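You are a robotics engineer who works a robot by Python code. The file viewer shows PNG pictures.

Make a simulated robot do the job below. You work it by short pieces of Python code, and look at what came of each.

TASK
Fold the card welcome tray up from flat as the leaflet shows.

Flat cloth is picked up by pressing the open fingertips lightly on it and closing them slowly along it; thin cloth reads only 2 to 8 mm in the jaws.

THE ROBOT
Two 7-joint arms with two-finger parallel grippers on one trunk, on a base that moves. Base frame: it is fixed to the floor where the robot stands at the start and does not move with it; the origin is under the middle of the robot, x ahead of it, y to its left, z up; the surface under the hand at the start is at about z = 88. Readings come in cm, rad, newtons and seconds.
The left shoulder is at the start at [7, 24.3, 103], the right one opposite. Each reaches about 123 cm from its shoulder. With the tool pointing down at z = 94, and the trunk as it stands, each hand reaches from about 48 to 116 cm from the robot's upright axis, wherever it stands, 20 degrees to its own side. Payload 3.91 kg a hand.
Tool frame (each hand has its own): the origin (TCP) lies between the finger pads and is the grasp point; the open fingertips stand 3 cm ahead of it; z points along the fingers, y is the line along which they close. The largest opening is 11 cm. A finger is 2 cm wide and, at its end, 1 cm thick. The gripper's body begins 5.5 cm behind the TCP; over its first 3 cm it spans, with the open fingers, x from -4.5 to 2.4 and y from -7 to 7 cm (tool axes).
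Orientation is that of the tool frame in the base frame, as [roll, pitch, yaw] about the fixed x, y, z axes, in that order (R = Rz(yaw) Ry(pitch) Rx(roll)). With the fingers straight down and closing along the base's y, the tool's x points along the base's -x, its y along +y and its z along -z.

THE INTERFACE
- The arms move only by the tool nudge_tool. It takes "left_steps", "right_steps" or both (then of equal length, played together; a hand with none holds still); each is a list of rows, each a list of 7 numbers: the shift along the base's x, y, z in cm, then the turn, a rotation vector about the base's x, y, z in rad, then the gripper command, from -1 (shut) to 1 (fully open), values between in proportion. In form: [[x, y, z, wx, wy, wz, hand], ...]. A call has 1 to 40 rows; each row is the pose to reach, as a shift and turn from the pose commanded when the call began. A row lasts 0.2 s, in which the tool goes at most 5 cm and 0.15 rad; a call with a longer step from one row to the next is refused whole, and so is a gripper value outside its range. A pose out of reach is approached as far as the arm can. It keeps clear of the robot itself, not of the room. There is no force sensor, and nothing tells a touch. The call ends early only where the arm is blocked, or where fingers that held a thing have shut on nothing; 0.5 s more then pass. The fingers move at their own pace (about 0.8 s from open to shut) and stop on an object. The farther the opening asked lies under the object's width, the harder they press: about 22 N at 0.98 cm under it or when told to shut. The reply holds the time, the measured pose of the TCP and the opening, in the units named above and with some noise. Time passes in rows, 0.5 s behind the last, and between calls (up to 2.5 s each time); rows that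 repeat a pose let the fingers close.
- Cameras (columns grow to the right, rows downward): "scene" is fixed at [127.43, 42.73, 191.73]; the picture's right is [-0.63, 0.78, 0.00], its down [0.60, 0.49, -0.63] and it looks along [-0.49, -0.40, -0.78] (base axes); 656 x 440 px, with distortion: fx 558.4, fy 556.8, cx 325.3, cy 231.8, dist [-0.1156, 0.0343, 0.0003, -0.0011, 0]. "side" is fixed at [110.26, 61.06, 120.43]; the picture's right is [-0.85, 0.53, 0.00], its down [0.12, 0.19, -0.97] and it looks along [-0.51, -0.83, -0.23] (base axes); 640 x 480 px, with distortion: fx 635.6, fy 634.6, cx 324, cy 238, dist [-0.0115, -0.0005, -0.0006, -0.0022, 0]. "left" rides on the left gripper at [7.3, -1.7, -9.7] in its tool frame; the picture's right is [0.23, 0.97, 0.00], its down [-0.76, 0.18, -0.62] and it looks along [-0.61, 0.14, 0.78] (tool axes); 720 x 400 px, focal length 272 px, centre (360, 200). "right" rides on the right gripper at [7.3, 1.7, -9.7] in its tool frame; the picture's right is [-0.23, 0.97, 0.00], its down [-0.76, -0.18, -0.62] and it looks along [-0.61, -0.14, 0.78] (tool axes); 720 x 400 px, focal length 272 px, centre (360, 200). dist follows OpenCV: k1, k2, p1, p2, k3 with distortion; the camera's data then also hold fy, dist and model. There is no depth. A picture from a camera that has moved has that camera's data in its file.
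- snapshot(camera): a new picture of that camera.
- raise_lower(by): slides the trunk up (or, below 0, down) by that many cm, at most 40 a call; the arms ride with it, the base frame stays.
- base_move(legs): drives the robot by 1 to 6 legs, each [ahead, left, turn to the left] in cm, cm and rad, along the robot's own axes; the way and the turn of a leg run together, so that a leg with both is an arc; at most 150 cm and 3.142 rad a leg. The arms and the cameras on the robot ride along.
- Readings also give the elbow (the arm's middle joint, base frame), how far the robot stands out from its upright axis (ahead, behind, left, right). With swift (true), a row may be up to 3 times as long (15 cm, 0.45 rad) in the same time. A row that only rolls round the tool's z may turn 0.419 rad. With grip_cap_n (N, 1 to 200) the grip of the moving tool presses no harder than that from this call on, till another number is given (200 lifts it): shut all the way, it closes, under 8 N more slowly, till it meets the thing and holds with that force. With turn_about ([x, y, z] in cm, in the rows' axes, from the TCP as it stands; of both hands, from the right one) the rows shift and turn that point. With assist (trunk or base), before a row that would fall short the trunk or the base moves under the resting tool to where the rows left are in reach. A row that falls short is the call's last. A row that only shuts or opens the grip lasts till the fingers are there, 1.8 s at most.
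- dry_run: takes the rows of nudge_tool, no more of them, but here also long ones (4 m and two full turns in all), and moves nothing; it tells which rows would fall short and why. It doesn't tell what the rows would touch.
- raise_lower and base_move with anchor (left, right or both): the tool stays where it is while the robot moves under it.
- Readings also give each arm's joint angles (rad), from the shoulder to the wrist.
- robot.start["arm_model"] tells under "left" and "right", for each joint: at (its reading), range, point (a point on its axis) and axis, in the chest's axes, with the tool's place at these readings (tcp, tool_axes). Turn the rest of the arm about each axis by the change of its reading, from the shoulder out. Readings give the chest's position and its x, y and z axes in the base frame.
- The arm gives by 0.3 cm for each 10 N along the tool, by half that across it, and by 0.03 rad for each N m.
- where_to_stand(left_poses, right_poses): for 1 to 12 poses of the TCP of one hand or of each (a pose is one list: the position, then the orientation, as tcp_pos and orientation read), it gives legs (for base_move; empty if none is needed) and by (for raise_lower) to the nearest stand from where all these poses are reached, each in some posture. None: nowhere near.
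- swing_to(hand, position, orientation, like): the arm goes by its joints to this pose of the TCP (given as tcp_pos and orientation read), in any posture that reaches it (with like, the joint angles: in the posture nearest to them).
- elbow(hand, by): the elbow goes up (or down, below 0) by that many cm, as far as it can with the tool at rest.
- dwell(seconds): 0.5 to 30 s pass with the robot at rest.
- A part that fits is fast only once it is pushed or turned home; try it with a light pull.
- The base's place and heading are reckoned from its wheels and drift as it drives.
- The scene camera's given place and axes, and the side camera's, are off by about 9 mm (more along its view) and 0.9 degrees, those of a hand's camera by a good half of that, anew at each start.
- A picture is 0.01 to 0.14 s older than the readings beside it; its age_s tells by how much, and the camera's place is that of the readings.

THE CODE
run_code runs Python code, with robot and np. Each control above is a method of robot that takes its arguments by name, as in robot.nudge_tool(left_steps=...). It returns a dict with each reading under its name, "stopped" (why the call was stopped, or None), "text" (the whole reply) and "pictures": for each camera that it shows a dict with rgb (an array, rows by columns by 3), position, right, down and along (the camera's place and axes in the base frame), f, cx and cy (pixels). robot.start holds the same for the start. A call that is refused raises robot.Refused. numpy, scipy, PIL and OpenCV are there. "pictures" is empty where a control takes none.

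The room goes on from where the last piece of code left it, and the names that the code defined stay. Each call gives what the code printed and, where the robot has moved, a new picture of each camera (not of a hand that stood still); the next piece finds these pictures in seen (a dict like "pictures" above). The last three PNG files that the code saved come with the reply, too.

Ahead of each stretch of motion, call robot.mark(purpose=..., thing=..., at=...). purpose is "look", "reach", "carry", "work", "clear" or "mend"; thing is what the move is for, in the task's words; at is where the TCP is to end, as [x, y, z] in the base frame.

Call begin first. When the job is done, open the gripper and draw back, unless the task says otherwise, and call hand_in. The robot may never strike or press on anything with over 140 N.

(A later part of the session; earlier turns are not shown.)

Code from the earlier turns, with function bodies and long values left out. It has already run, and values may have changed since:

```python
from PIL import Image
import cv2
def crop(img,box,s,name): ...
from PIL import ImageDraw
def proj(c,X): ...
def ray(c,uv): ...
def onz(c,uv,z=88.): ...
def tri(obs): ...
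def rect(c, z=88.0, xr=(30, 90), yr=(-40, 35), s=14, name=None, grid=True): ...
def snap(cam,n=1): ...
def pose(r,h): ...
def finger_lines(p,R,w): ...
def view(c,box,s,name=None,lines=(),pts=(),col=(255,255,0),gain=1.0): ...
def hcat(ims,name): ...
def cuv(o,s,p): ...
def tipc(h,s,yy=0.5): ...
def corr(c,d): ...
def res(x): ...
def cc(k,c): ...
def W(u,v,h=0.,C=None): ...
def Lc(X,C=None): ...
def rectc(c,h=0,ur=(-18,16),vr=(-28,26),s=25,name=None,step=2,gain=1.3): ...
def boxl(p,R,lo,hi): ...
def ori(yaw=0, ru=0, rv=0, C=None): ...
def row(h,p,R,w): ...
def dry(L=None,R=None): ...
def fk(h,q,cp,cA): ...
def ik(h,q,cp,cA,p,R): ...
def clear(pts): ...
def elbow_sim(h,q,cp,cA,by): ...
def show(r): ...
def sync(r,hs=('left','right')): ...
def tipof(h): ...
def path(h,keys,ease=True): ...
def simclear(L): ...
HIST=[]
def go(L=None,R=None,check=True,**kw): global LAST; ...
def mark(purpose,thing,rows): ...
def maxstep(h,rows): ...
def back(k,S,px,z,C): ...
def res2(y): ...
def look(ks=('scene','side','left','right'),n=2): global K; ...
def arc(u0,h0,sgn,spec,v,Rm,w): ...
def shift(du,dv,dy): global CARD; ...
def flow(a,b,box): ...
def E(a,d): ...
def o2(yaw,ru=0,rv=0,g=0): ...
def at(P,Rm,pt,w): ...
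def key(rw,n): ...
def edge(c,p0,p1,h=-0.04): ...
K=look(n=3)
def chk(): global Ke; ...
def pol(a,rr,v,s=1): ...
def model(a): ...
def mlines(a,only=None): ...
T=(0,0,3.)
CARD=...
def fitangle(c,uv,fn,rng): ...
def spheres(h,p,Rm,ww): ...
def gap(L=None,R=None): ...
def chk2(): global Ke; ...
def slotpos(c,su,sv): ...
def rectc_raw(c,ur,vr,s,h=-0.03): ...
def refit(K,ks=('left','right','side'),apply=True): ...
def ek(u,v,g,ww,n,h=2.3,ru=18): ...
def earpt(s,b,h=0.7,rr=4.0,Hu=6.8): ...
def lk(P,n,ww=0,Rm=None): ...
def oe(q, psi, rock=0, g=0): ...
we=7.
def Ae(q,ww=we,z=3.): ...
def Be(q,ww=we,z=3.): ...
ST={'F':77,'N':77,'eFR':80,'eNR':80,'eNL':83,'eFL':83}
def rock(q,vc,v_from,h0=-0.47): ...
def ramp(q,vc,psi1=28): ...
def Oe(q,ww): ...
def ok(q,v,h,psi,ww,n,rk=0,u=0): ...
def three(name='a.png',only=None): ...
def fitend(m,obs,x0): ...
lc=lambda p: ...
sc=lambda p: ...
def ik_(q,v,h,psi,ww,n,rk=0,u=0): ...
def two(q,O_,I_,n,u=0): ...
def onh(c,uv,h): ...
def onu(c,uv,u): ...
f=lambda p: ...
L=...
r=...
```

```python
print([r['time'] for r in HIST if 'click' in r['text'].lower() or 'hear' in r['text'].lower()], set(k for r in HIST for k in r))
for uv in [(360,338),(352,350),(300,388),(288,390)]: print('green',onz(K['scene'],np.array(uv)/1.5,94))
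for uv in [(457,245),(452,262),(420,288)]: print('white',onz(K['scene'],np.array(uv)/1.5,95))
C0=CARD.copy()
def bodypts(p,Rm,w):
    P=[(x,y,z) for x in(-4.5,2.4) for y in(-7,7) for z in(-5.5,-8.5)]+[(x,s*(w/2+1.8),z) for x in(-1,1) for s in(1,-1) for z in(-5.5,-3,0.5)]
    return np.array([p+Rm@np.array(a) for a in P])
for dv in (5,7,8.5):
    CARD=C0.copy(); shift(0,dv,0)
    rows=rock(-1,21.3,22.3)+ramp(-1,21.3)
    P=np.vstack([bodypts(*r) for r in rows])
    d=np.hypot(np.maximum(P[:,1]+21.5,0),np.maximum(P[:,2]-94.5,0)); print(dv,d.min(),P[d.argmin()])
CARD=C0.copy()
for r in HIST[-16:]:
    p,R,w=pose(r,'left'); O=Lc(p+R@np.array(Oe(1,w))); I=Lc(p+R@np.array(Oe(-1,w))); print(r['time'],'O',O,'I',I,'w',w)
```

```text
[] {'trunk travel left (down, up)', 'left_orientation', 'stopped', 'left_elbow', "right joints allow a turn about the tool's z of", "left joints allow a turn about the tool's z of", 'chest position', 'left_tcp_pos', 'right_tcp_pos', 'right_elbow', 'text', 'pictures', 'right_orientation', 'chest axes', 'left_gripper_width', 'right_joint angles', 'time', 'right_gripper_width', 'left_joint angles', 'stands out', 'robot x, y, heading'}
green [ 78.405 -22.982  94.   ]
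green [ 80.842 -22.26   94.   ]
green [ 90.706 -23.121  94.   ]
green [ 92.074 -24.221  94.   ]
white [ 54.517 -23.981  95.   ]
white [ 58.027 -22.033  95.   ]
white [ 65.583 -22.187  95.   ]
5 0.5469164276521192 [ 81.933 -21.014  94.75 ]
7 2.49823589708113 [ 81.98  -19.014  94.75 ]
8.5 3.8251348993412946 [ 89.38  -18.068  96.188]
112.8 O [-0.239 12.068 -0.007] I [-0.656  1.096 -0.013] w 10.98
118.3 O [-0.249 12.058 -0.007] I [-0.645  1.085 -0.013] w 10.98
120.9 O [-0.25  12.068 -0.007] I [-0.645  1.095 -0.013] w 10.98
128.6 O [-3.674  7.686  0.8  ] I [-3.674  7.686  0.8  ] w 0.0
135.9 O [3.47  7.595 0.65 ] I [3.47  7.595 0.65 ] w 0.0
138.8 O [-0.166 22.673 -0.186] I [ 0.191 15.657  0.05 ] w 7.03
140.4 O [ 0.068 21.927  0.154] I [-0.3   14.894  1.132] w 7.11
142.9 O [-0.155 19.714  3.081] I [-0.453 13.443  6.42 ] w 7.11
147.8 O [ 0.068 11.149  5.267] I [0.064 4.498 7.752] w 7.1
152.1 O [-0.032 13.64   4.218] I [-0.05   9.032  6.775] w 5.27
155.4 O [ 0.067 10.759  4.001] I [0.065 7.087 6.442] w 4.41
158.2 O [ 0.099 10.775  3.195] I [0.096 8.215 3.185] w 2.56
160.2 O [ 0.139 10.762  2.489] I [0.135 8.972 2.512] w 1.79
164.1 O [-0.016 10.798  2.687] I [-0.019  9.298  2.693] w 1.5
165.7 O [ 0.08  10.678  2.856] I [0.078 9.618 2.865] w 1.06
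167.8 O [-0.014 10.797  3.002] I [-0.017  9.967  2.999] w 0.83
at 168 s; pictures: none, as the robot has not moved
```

```python
L=path('left',[lk((0,10.42,2.6),3,0,oe(1,0))])
mark('work','left inner wall, tabs down into the slots',L)
go(L)
look(n=3)
hcat([view(K['left'],(320,0,440,150),7,gain=2.2),view(K['side'],(200,340,380,480),5,gain=1.6)],'c.png')
```

```text
stopped: None t 168.5
left tcp [83.08 12.74 94.22] err [-0.017 -0.048  0.4  ] [ 0.006 -0.002 -0.003] w 0.83 tip(card) [-0.01  10.388  3.   ] 
    q [ 1.627  0.489 -2.15   1.538 -1.504  1.018 -2.15 ] elbow [56.27, 46.9, 139.9] signclear 17.6
right tcp [82.94 -1.54 91.46] err [0.177 0.069 0.521] [-0.    -0.001 -0.001] w 4.48 tip(card) [ 0.182 -2.641  0.521] 
    q [ 1.22   0.527 -1.614  1.485 -1.599  0.962 -0.661] elbow [52.68, -48.34, 122.15] signclear 31.0
at 169 s; pictures: scene, side, c.png
```

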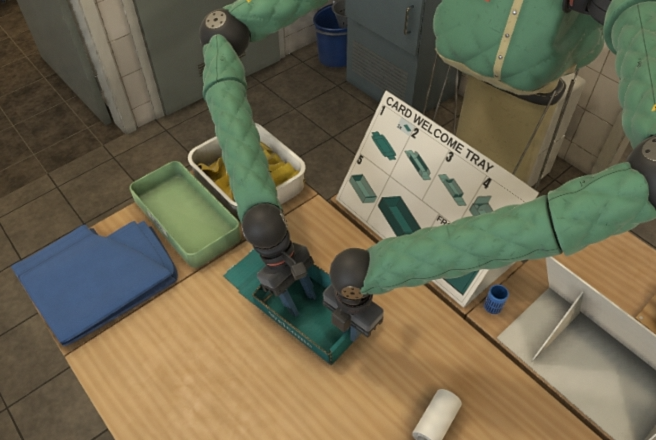

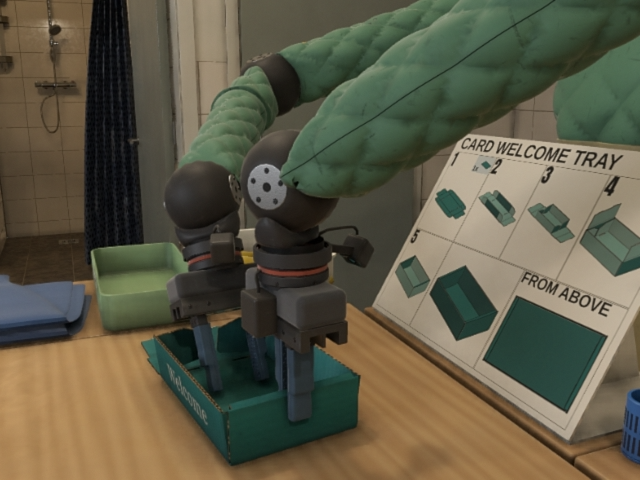

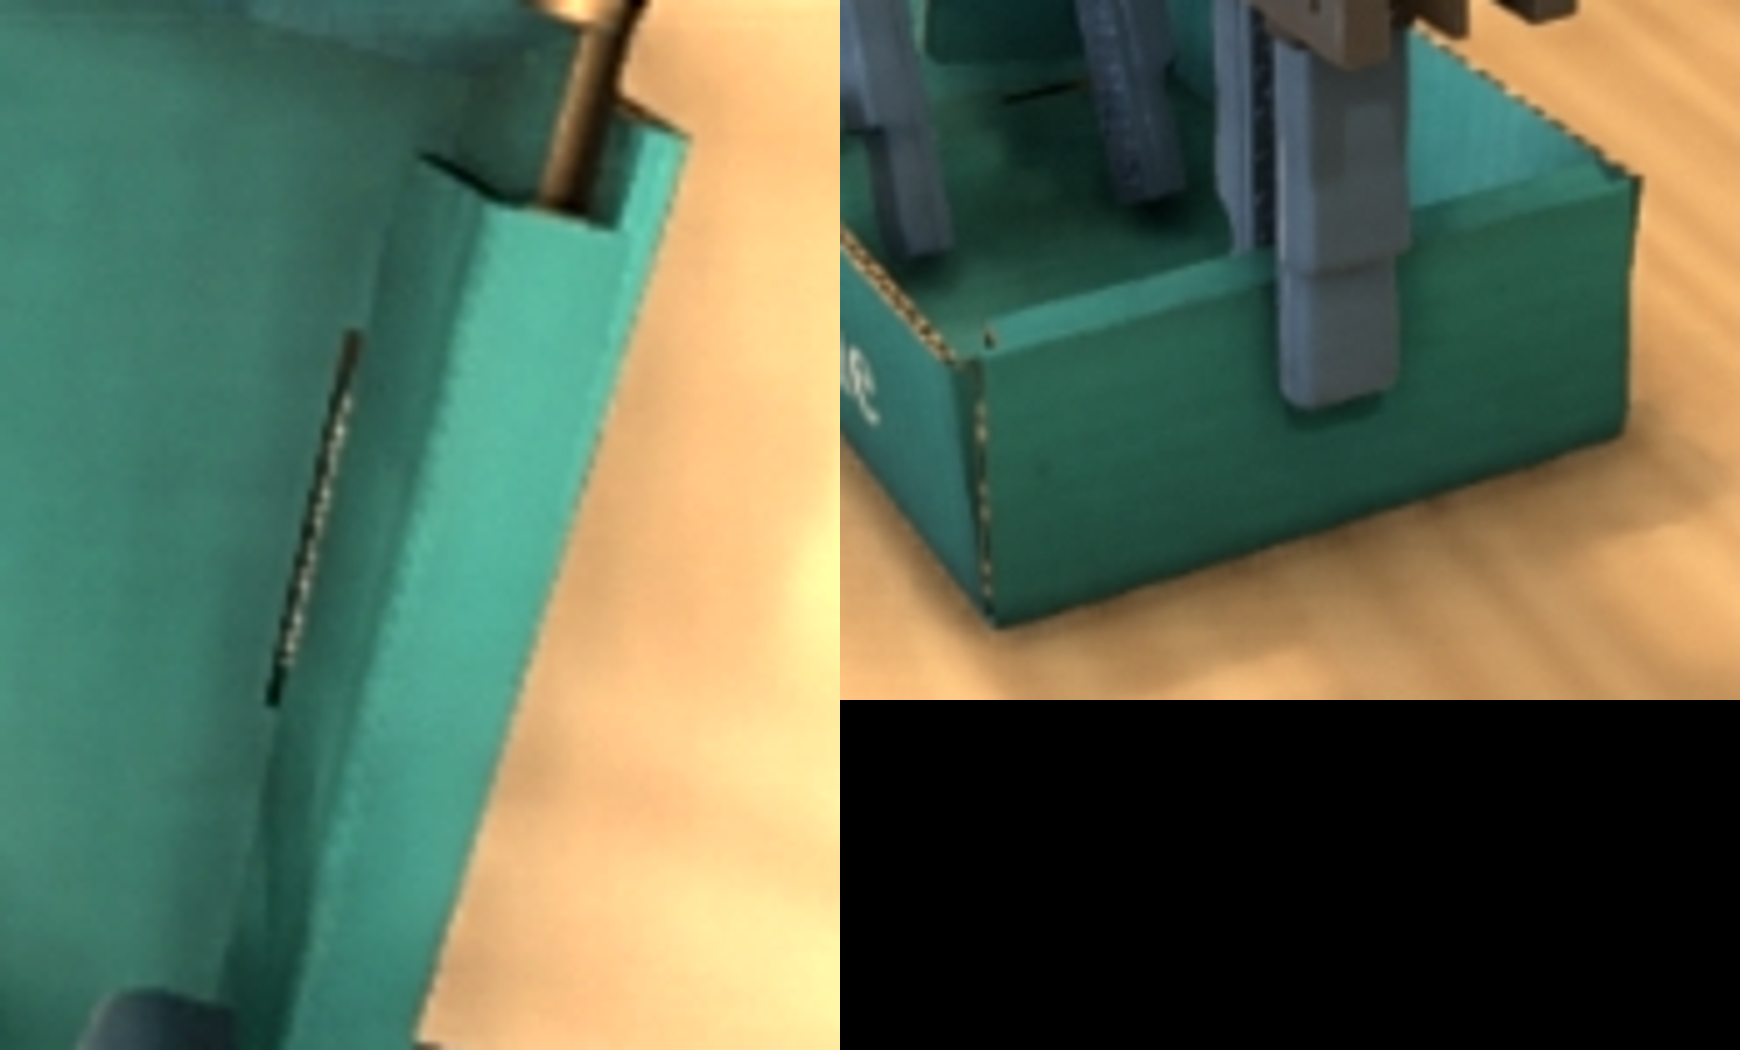

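```python
C0=CARD.copy()
kl=[lk((0,10.4,2.97),3,0,oe(1,0)),lk((0,17.9,2.97),8,0,oe(1,0))]
kr=[key(at((0,-3.3,6.5),o2(-78,21),T,5),4),key(at((0,-9.0,7.2),o2(-25,8),T,6.5),8)]
shift(0,7.5,0)
Re=oe(-1,2.1,-0.5,3)
kr+=[key(at((-0.95,-22.4,1.5),Re,Ae(-1),we),6)]
L=path('left',kl);R=path('right',kr)
print(maxstep('left',L),maxstep('right',R),gap(L,R),simclear(L))
for i,r in enumerate(R):
    dv=Lc(L[min(i,len(L)-1)][0])[1]-10.4
    print(i,[Lc(r[0]+r[1]@np.array([0,s*(r[2]/2+0.5),3]))-[0,dv,0] for s in(1,-1)])
```

```text
(np.float64(1.376953125), 0.0) (np.float64(2.252852696752042), 0.13923326024045) 3.23 15.428398607723572
0 [array([ 2.778, -2.723,  1.004]), array([-2.771, -2.831,  0.958])]
1 [array([ 2.834, -2.712,  3.238]), array([-2.829, -3.084,  3.078])]
2 [array([ 2.893, -2.708,  5.534]), array([-2.89 , -3.454,  5.228])]
3 [array([ 2.934, -3.04 ,  6.724]), array([-2.934, -4.205,  6.276])]
4 [array([ 2.949, -3.995,  6.965]), array([-2.953, -5.674,  6.378])]
5 [array([ 2.921, -5.443,  7.187]), array([-2.933, -7.809,  6.446])]
6 [array([ 2.83 , -7.171,  7.38 ]), array([ -2.85 , -10.345,   6.495])]
7 [array([ 2.666, -8.971,  7.534]), array([ -2.693, -13.009,   6.535])]
8 [array([  2.433, -10.641,   7.64 ]), array([ -2.463, -15.523,   6.576])]
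9 [array([  2.15 , -11.972,   7.696]), array([ -2.178, -17.616,   6.623])]
10 [array([  1.853, -12.752,   7.705]), array([ -1.872, -19.021,   6.676])]
11 [array([  1.585, -13.134,   7.673]), array([ -1.585, -19.866,   6.727])]
12 [array([  1.335, -13.489,   7.205]), array([ -1.291, -20.589,   6.371])]
13 [array([  1.071, -13.88 ,   6.106]), array([ -0.955, -21.308,   5.409])]
14 [array([  0.816, -14.272,   4.695]), array([ -0.616, -21.955,   4.141])]
15 [array([  0.598, -14.62 ,   3.291]), array([ -0.319, -22.477,   2.867])]
16 [array([  0.447, -14.87 ,   2.213]), array([ -0.107, -22.823,   1.884])]
17 [array([  0.391, -14.965,   1.783]), array([ -0.028, -22.949,   1.49 ])]
at 169 s; pictures: none, as the robot has not moved
```

```python
mark('carry','card welcome tray, slid clear of the tubs while the right hand goes to the right end flap',L)
go(L,R)
look(n=3)
def three2(name='a.png',only=None,box=(160,0,560,300)):
    hcat([view(K['right'],box,2.6,lines=mlines(ST,only),gain=1.5),view(K['side'],(110,250,390,480),3.3,lines=mlines(ST,only),gain=1.6)],name)
three2()
hcat([view(K['left'],(0,0,720,400),1.4,gain=1.5,lines=mlines(ST)),view(K['right'],(0,0,720,400),1.4,gain=1.5,lines=mlines(ST))],'b.png')
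for u in(-5.5,-1.5,-1): print(edge(K['right'],(u,-20.5),(u,-23.5)))
refit(K,apply=False)
```

```text
stopped: None t 172.7
left tcp [83.35 20.08 94.25] err [ 0.077 -0.186  0.06 ] [ 0.001 -0.004 -0.001] w 0.83 tip(card) [ 0.093 10.221  3.03 ] 
    q [ 1.646  0.592 -2.173  1.562 -1.506  1.005 -2.232] elbow [53.62, 51.77, 140.37] signclear 15.8
right tcp [82.66 -9.18 92.81] err [-0.068  0.015 -0.044] [ 0.002 -0.004 -0.005] w 7.09 tip(card) [  0.127 -18.939   1.592] 
    q [ 1.368  0.541 -1.772  1.539 -1.747  1.216 -2.016] elbow [54.02, -49.1, 128.53] signclear 32.7
[ -5.5   -22.023]
[ -1.5   -22.023]
[ -1.    -22.038]
too few
at 173 s; pictures: scene, right, left, side, a.png
```

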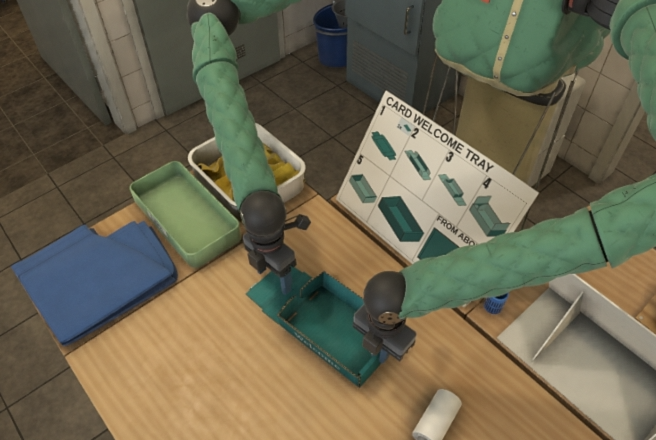

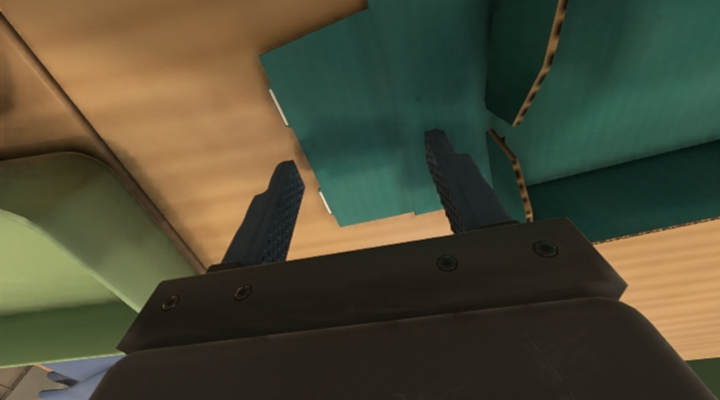

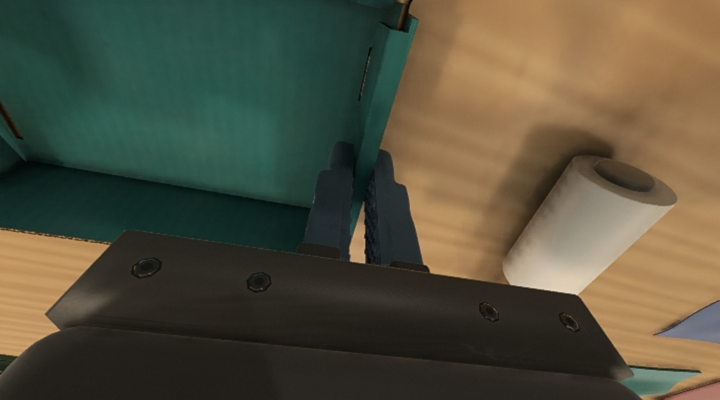

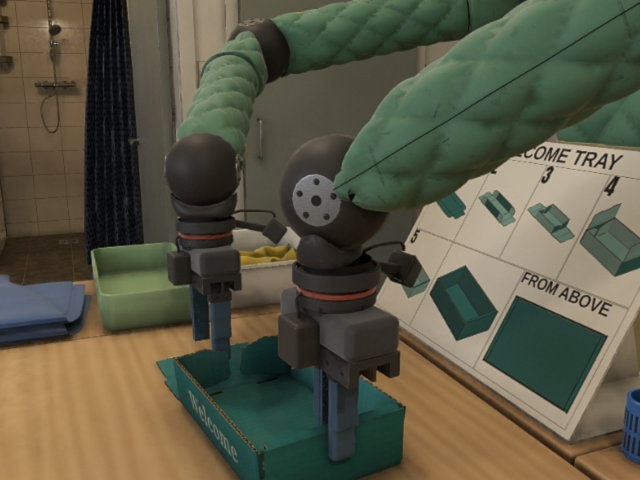

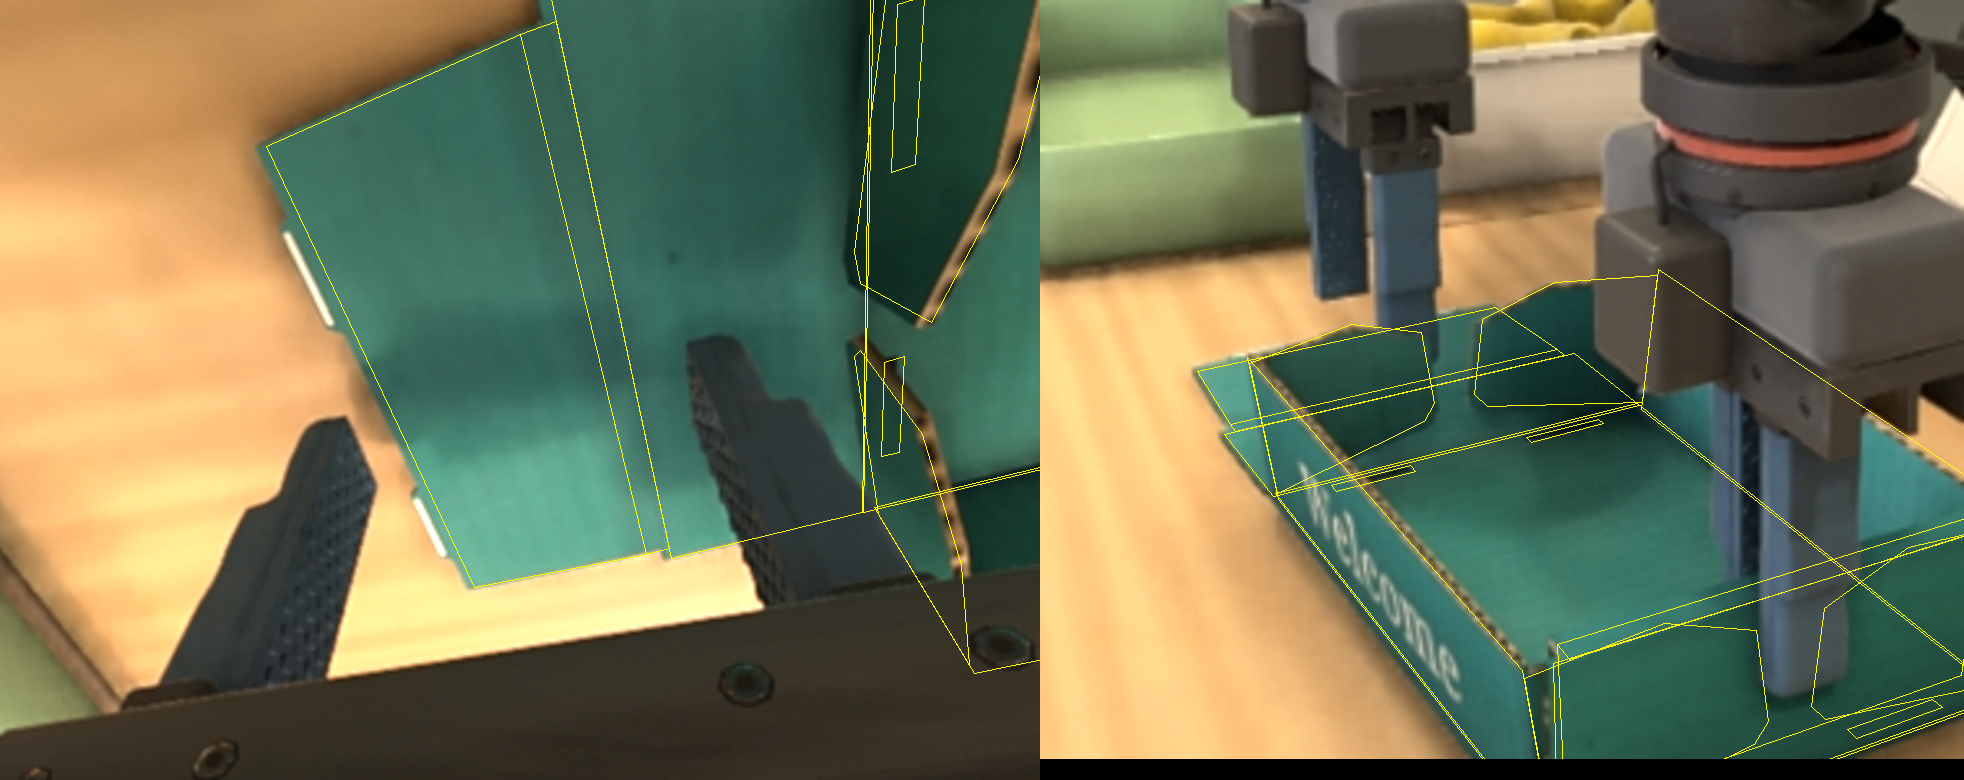

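```python
shift(0.03,-0.17,0)
L=path('left',[lk((0,10.35,3.0),2,1.6,oe(1,0)),lk((0,9.7,3.9),3,4.2,oe(1,0))])
mark('clear','left end wall',L)
go(L)
look(n=3)
view(K['left'],(300,0,560,260),5,'c.png',gain=2.0)
```

```text
stopped: None t 174.7
left tcp [83.42 19.3  95.05] err [ 0.137 -0.095 -0.07 ] [-0.003  0.003 -0.003] w 4.2 tip(card) [0.13 9.6  3.83] 
    q [ 1.653  0.586 -2.162  1.567 -1.497  1.018 -2.227] elbow [54.1, 51.85, 140.49] signclear 16.5
right tcp [82.68 -9.04 92.74] err [-0.048  0.155 -0.114] [ 0.003 -0.003  0.003] w 7.09 tip(card) [  0.11  -18.625   1.523] 
    q [ 1.367  0.541 -1.772  1.538 -1.745  1.216 -2.026] elbow [53.75, -49.09, 128.33] signclear 32.7
at 175 s; pictures: scene, left, side, c.png
```

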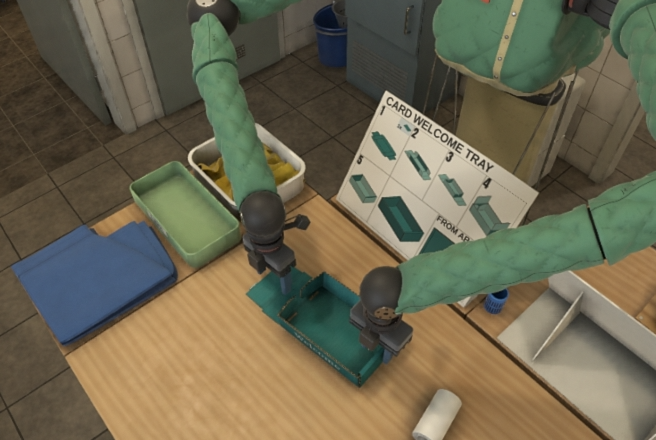

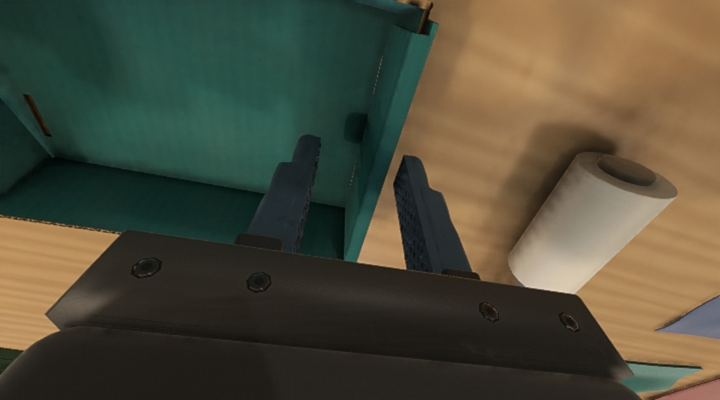

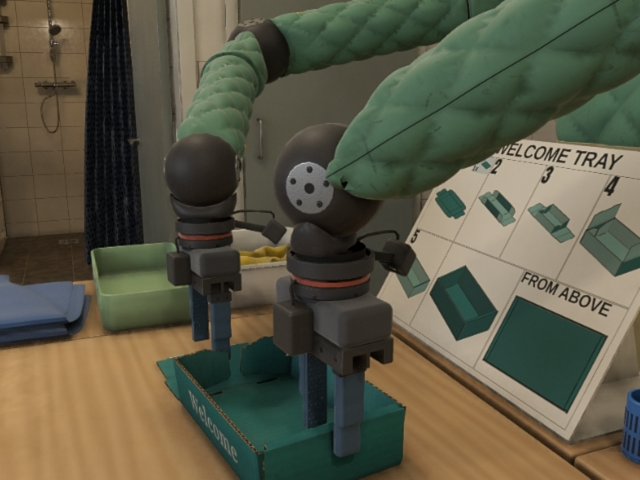

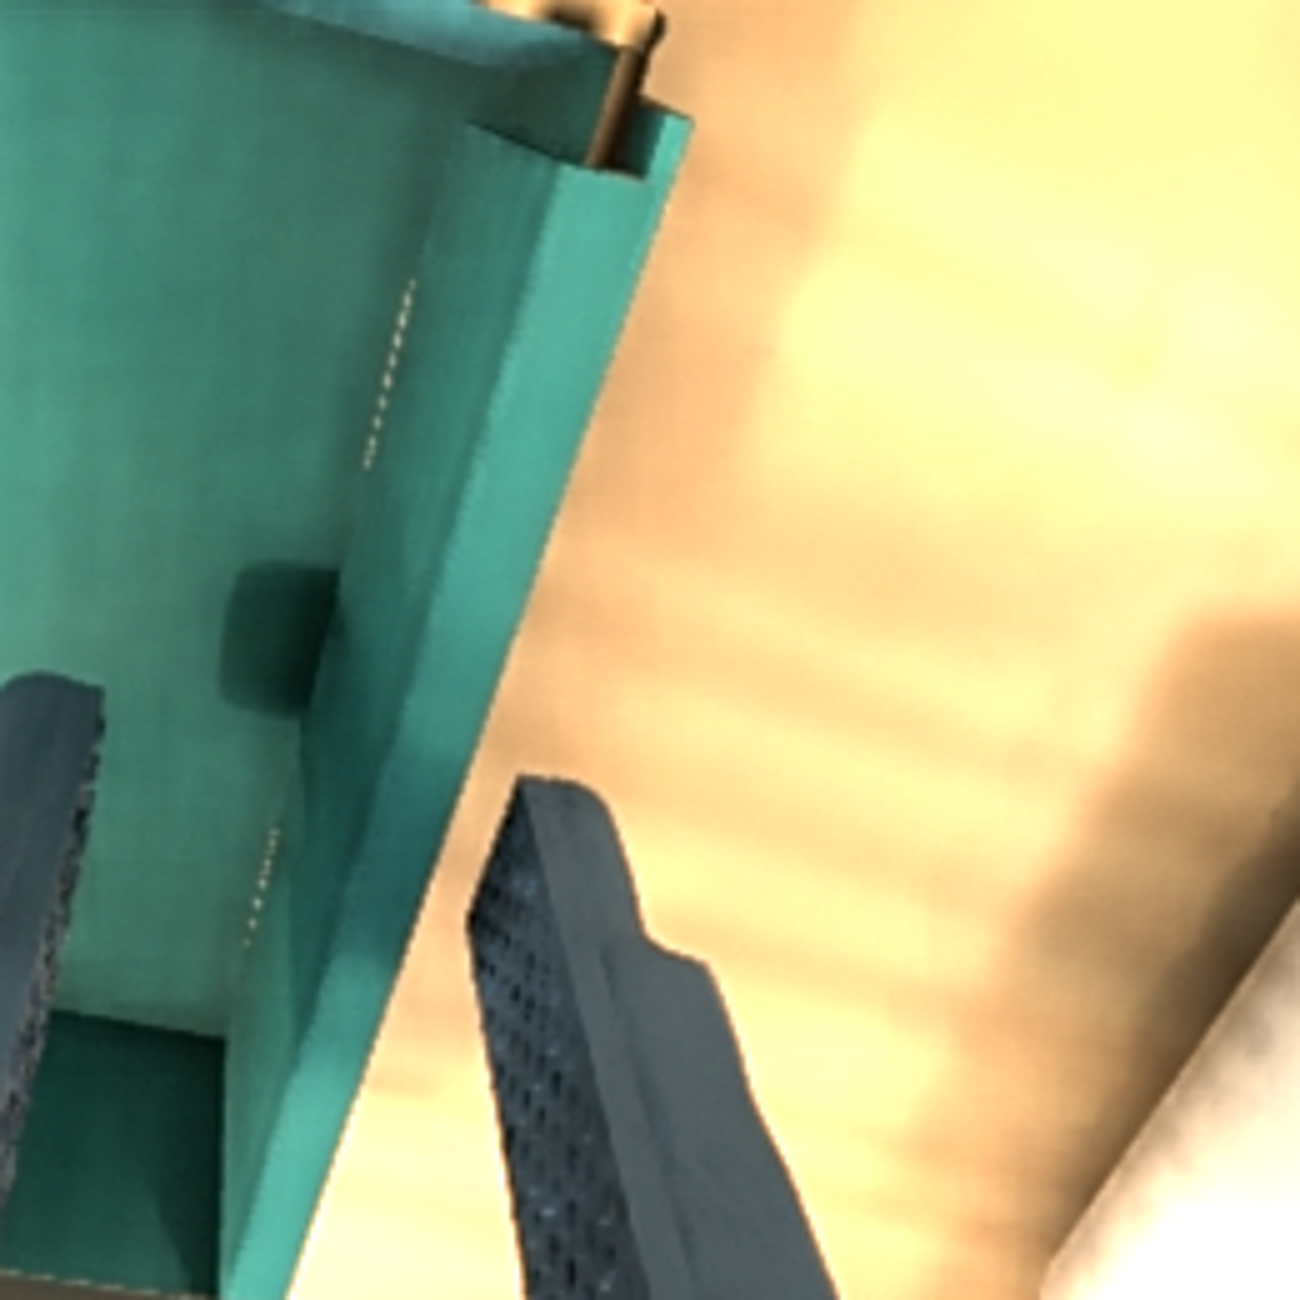

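```python
for u in(-5.5,-1.5,-1): print(edge(K['right'],(u,-20.5),(u,-23.5)))
for uv in [(560,168),(645,178),(692,120)]:
    print(onh(K['left'],np.array(uv)/5+[300,0]-0.5,5.33))
for uv in [(411,283),(368,465),(277,830),(247,945)]:
    print(onh(K['left'],np.array(uv)/5+[300,0]-0.5,0))
L=path('left',[key(at((0,9.9,6.3),o2(14),T,5.0),3),key(at((0,9.75,6.2),o2(86),T,5.5),10),key(at((0,9.75,5.0),o2(90),T,5.5),3)])
print(maxstep('left',L),gap(L),simclear(L))
for r in L: print([Lc(r[0]+r[1]@np.array([0,s*(r[2]/2),3])) for s in(1,-1)])
q=-1
def kr_(k): return (k[0]-3*k[1][:,2],k[1],k[2])
for lean,v in((22,2.65),(25,2.65),(22,3.2),(20,3.5)):
    H=at((0,v,0),o2(90,-lean),T,4.5)
    print(lean,v,[gap([H],[kr_(k)]) for k in (ok(q,11.3,5.2,22,7,1),ik_(q,9.05,6.5,0,2.6,4),two(q,(10.92,4.0),(7.2,4.0),5))],simclear(L+[H]*3),Lc(H[0]+H[1]@np.array([-4.5,0,-5.5])))
```

```text
[ -5.5   -21.796]
[ -1.5   -21.812]
[ -1.    -21.812]
[-6.281 10.382  5.33 ]
[-6.354 10.976  5.33 ]
[-6.743 11.159  5.33 ]
[-4.455 10.146  0.   ]
[-2.508 10.17   0.   ]
[ 2.555 10.167  0.   ]
[ 4.592 10.146  0.   ]
(np.float64(1.159560959439254), 0.15775898460094936) 12.81 16.49608819158013
[array([-0.093, 11.943,  4.522]), array([0.093, 7.561, 4.522])]
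[array([-0.328, 12.2  ,  5.678]), array([0.328, 7.496, 5.678])]
[array([-0.605, 12.326,  6.3  ]), array([0.605, 7.474, 6.3  ])]
[array([-0.881, 12.284,  6.299]), array([0.881, 7.507, 6.299])]
[array([-1.208, 12.173,  6.297]), array([1.208, 7.596, 6.297])]
[array([-1.554, 11.983,  6.293]), array([1.554, 7.753, 6.293])]
[array([-1.888, 11.717,  6.287]), array([1.888, 7.977, 6.287])]
[array([-2.181, 11.391,  6.279]), array([2.181, 8.259, 6.279])]
[array([-2.413, 11.032,  6.269]), array([2.413, 8.574, 6.269])]
[array([-2.577, 10.673,  6.256]), array([2.577, 8.892, 6.256])]
[array([-2.676, 10.349,  6.241]), array([2.676, 9.182, 6.241])]
[array([-2.726, 10.096,  6.222]), array([2.726, 9.412, 6.222])]
[array([-2.743,  9.942,  6.2  ]), array([2.743, 9.558, 6.2  ])]
[array([-2.748,  9.849,  5.878]), array([2.748, 9.651, 5.878])]
[array([-2.75 ,  9.778,  5.306]), array([2.75 , 9.722, 5.306])]
[array([-2.75,  9.75,  5.  ]), array([2.75, 9.75, 5.  ])]
22 2.65 [3.98, 1.88, 0.57] 10.82778728179238 [ 0.    10.006  6.195]
25 2.65 [4.75, 2.64, 1.36] 9.896714483121531 [ 0.    10.321  5.802]
22 3.2 [4.46, 2.4, 1.08] 10.746332208363542 [-0.    10.556  6.195]
20 3.5 [4.2, 2.19, 0.84] 11.278435994333817 [ 0.    10.636  6.448]
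at 175 s; pictures: none, as the robot has not moved
```

```python
L=path('left',[key(at((0,9.95,6.3),o2(16),T,5.0),3),key(at((0,9.95,6.2),o2(85),T,5.5),10),key(at((0,9.95,4.9),o2(90),T,5.5),3)])
print(maxstep('left',L))
mark('work','top of the left inner wall',L)
go(L,grip_cap_n=200)
look(n=3)
hcat([view(K['left'],(160,0,560,300),2.6,gain=1.7),view(K['side'],(220,340,440,480),4,gain=1.6)],'a.png')
```

```text
(np.float64(1.161807930786496), 0.1467668410105253)
stopped: None t 178.5
left tcp [83.48 19.53 96.72] err [ 0.191 -0.115  0.6  ] [ 0.002 -0.001 -0.002] w 5.32 tip(card) [0.196 9.845 5.5  ] 
    q [ 1.684  0.59  -2.173  1.58  -1.48   1.03  -0.66 ] elbow [53.87, 52.03, 141.88] signclear 17.5
right tcp [82.66 -9.04 92.71] err [-0.068  0.155 -0.144] [ 0.003 -0.003  0.003] w 7.09 tip(card) [  0.09  -18.625   1.493] 
    q [ 1.379  0.538 -1.785  1.534 -1.733  1.21  -2.026] elbow [54.6, -48.83, 128.78] signclear 32.7
at 179 s; pictures: scene, left, side, a.png
```

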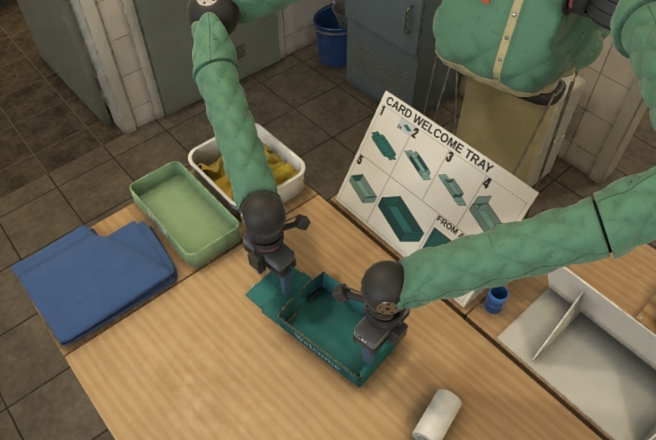

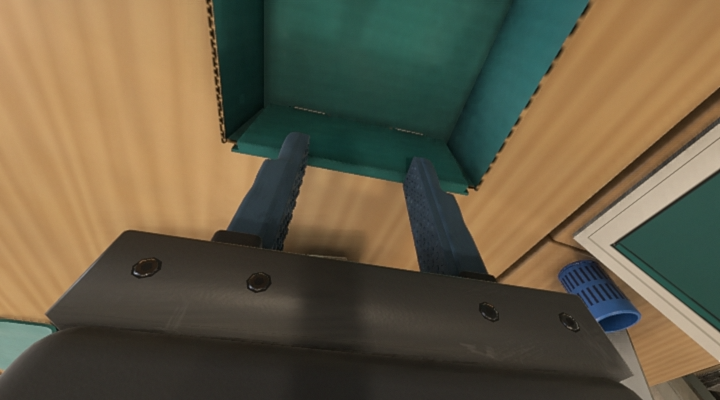

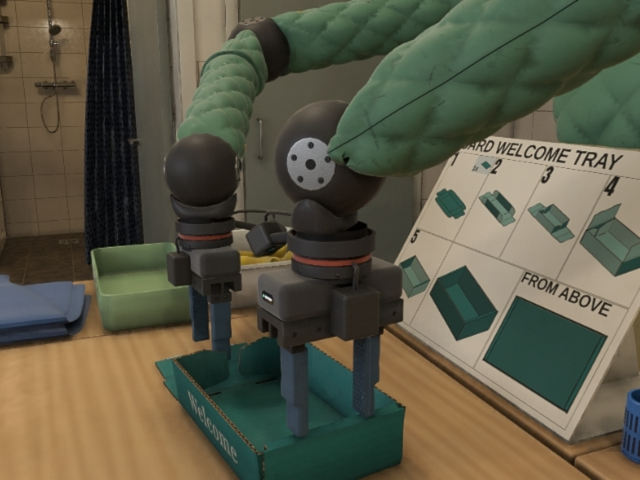

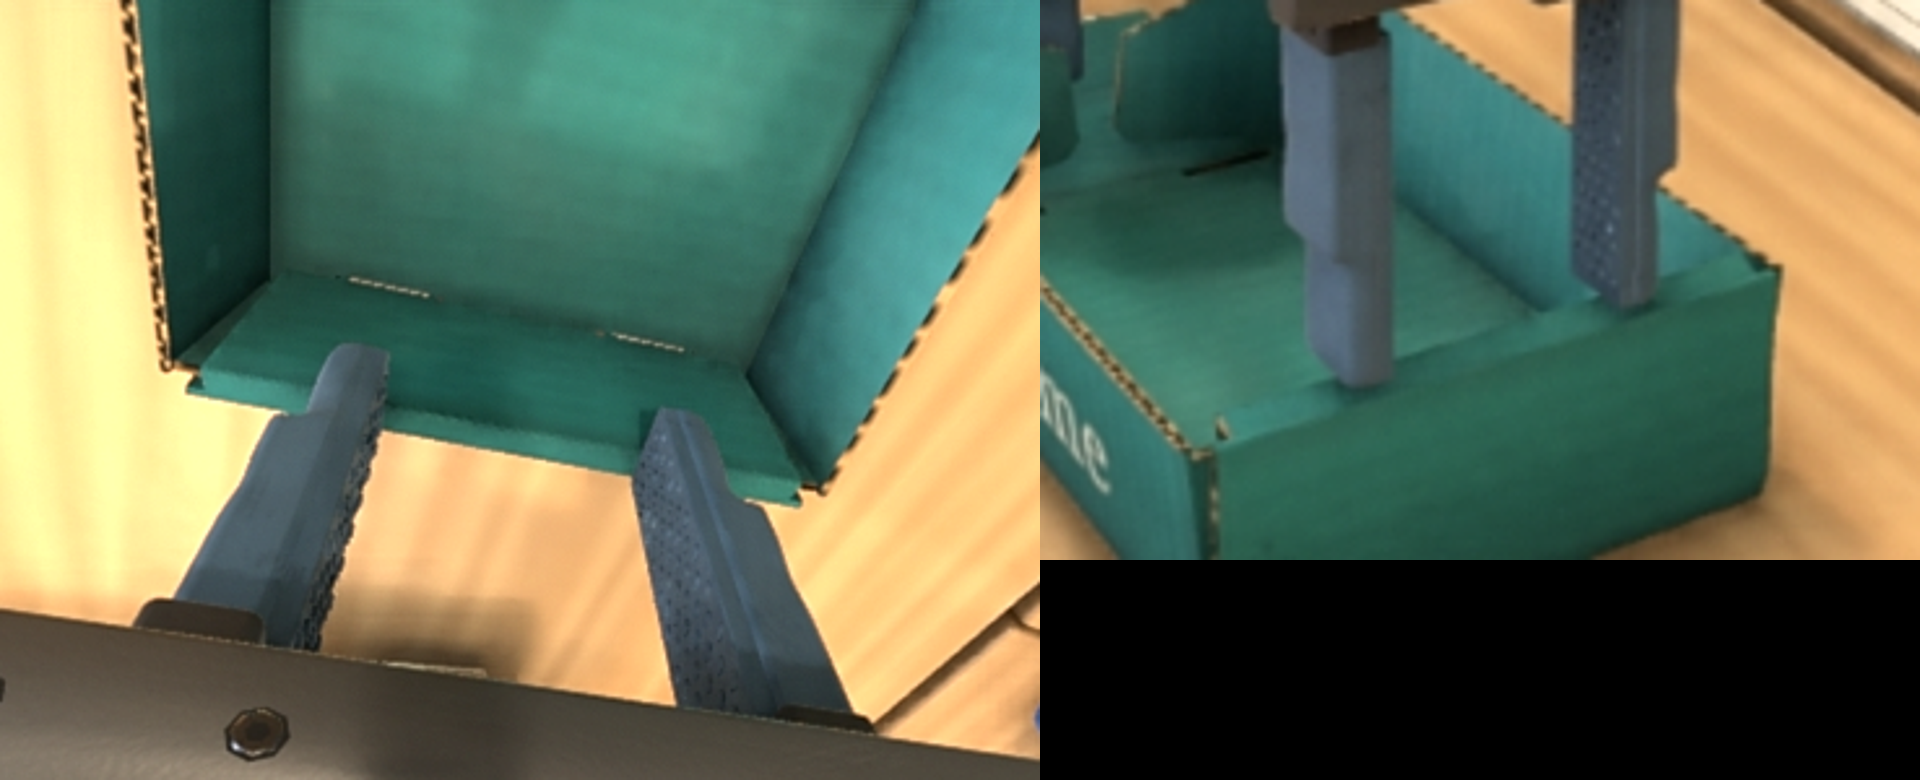

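```python
look(ks=('left','right','side','scene'),n=6)
def rectv(c,v,ur,hr,s,gain=2.0):
    us=np.arange(ur[1],ur[0],-1/s); hs=np.arange(hr[1],hr[0],-1/s); H,U=np.meshgrid(hs,us,indexing='ij')
    uv=proj(c,W(U.ravel(),np.full(U.size,v),H.ravel()).T).astype(np.float32)
    im=Image.fromarray(cv2.remap(np.clip(c['rgb']*gain,0,255).astype(np.uint8),uv[:,0].reshape(U.shape),uv[:,1].reshape(U.shape),cv2.INTER_CUBIC)); d=ImageDraw.Draw(im)
    for a in np.arange(np.ceil(hr[0]*2)/2,hr[1],0.5): d.line([(0,(hr[1]-a)*s),(25,(hr[1]-a)*s)],fill='yellow'); d.text((28,(hr[1]-a)*s-5),str(a),fill='yellow')
    return im
view(K['left'],(270,90,450,150),10,'a.png',gain=2.2)
rectc(K['right'],0,(-7,-1),(-23,-15),s=150,name='b.png',step=1,gain=1.2)
rectv(K['left'],10.0,(-7.5,7.5),(-1.5,6.5),110).save('c.png')
```

```text
at 179 s; pictures: a.png, b.png, c.png
```

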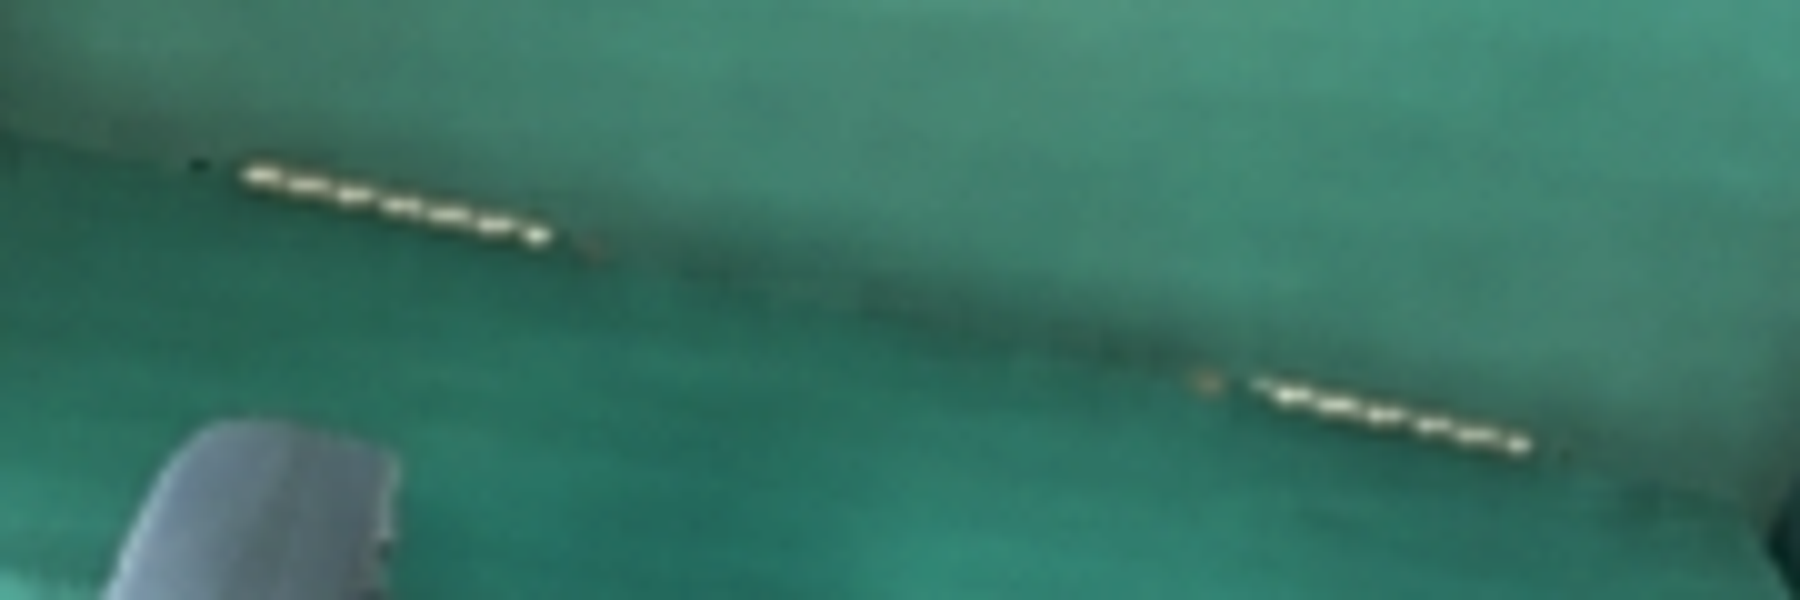

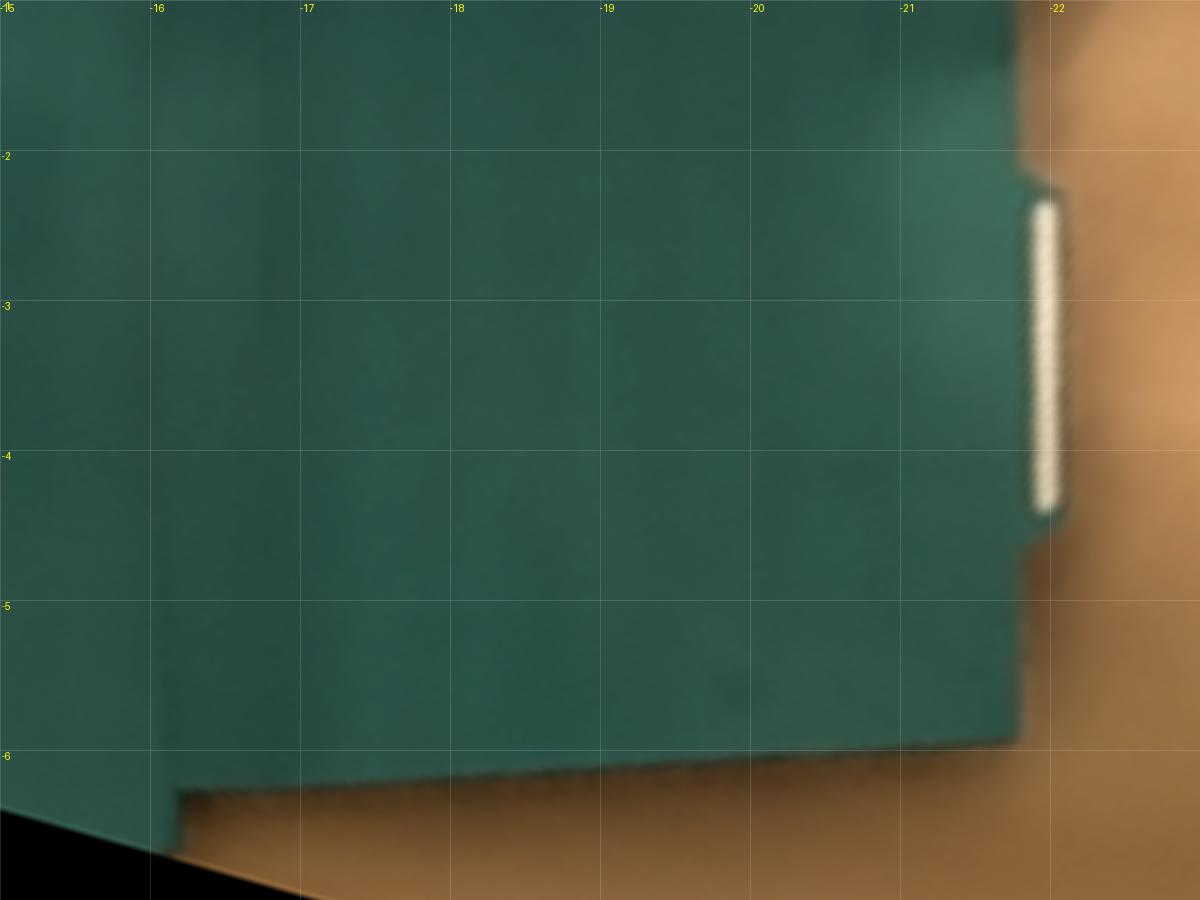

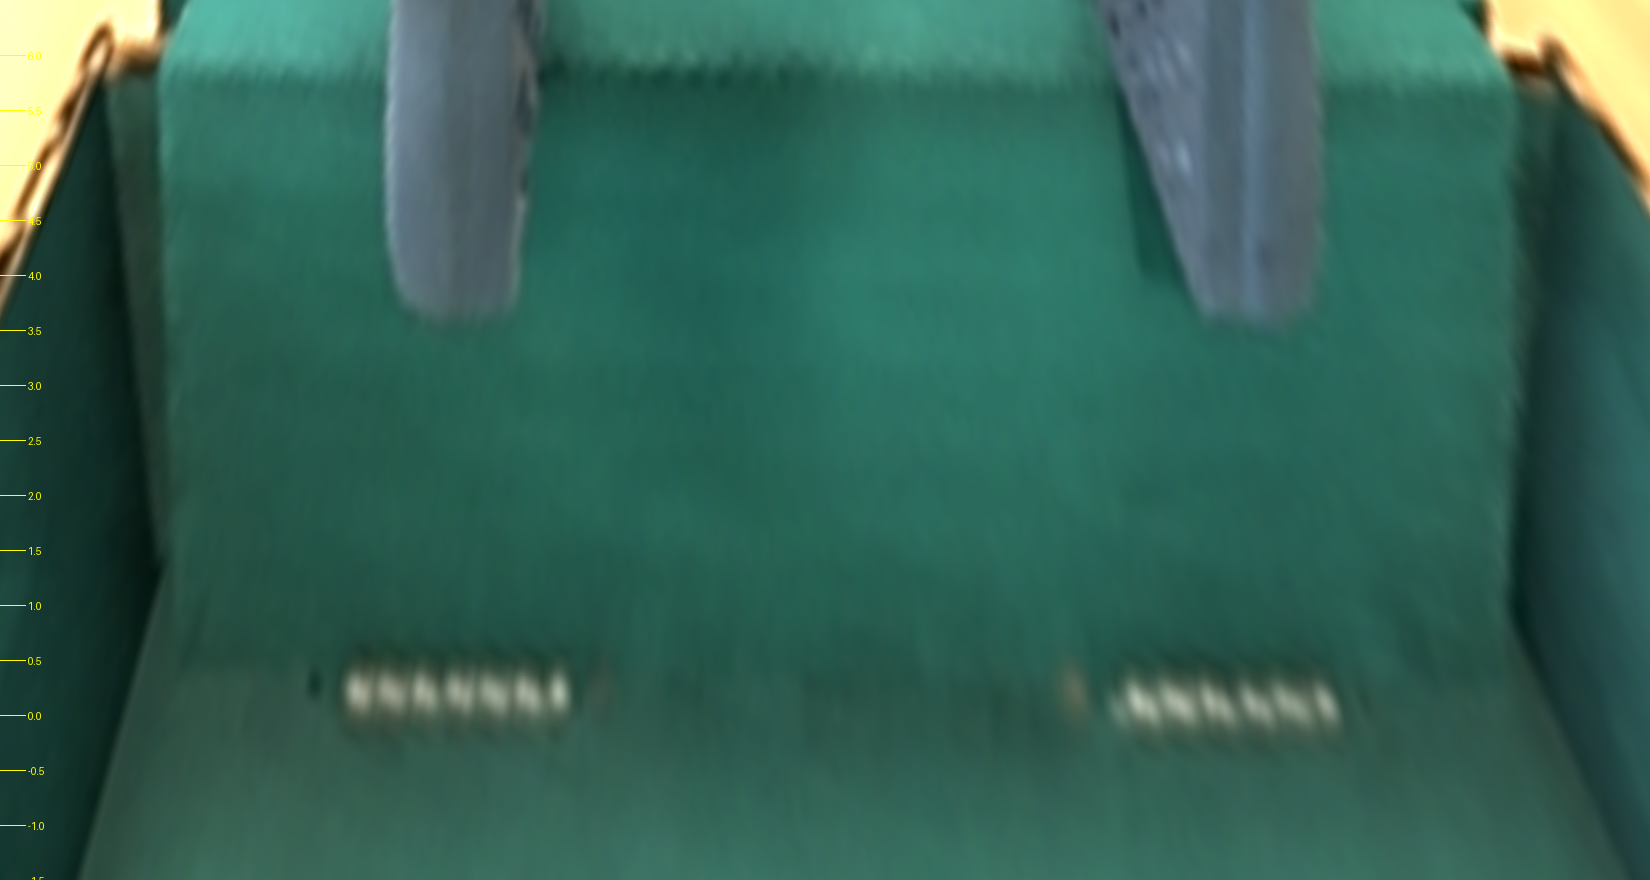

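```python
im=K['left']['rgb'].astype(float); ir=K['right']['rgb'].astype(float)
uv=proj(K['right'],W(-3.5,-21.97,0))[0]; x,y=np.round(uv).astype(int); print(ir[y,x-5:x+8].round())
for x in (300,303,306,309,312,315,403,406,409,412):
    y0=100 if x<350 else 121
    print(x,im[y0+5:y0+16,x,0].round(), im[y0+16,x].round())
view(K['side'],(370,180,640,400),6,'a.png',gain=1.5)
```

```text
[[127.  96.  65.]
 [119.  93.  64.]
 [110.  90.  64.]
 [143. 127. 101.]
 [182. 167. 142.]
 [179. 168. 145.]
 [118. 120.  99.]
 [ 66.  82.  65.]
 [ 52.  80.  65.]
 [ 50.  83.  70.]
 [ 49.  83.  70.]
 [ 48.  83.  70.]
 [ 49.  83.  70.]]
300 [24. 26. 44. 77. 39. 17. 18. 17. 18. 17. 18.] [19. 44. 37.]
303 [23. 25. 29. 46. 52. 27. 17. 16. 17. 18. 18.] [18. 44. 37.]
306 [25. 26. 27. 43. 72. 38. 17. 17. 16. 17. 17.] [18. 44. 37.]
309 [25. 26. 25. 26. 44. 78. 40. 17. 17. 17. 17.] [18. 44. 37.]
312 [26. 26. 26. 26. 31. 49. 49. 25. 17. 16. 17.] [17. 42. 35.]
315 [26. 25. 26. 26. 26. 45. 77. 42. 18. 17. 16.] [17. 42. 36.]
403 [24. 25. 26. 47. 84. 43. 18. 18. 18. 19. 19.] [19. 47. 41.]
406 [24. 26. 26. 29. 46. 54. 28. 16. 17. 18. 18.] [18. 45. 39.]
409 [27. 26. 26. 26. 41. 72. 38. 17. 18. 17. 17.] [17. 43. 37.]
412 [28. 26. 26. 26. 26. 43. 75. 38. 19. 18. 18.] [18. 44. 38.]
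at 179 s; pictures: a.png
```

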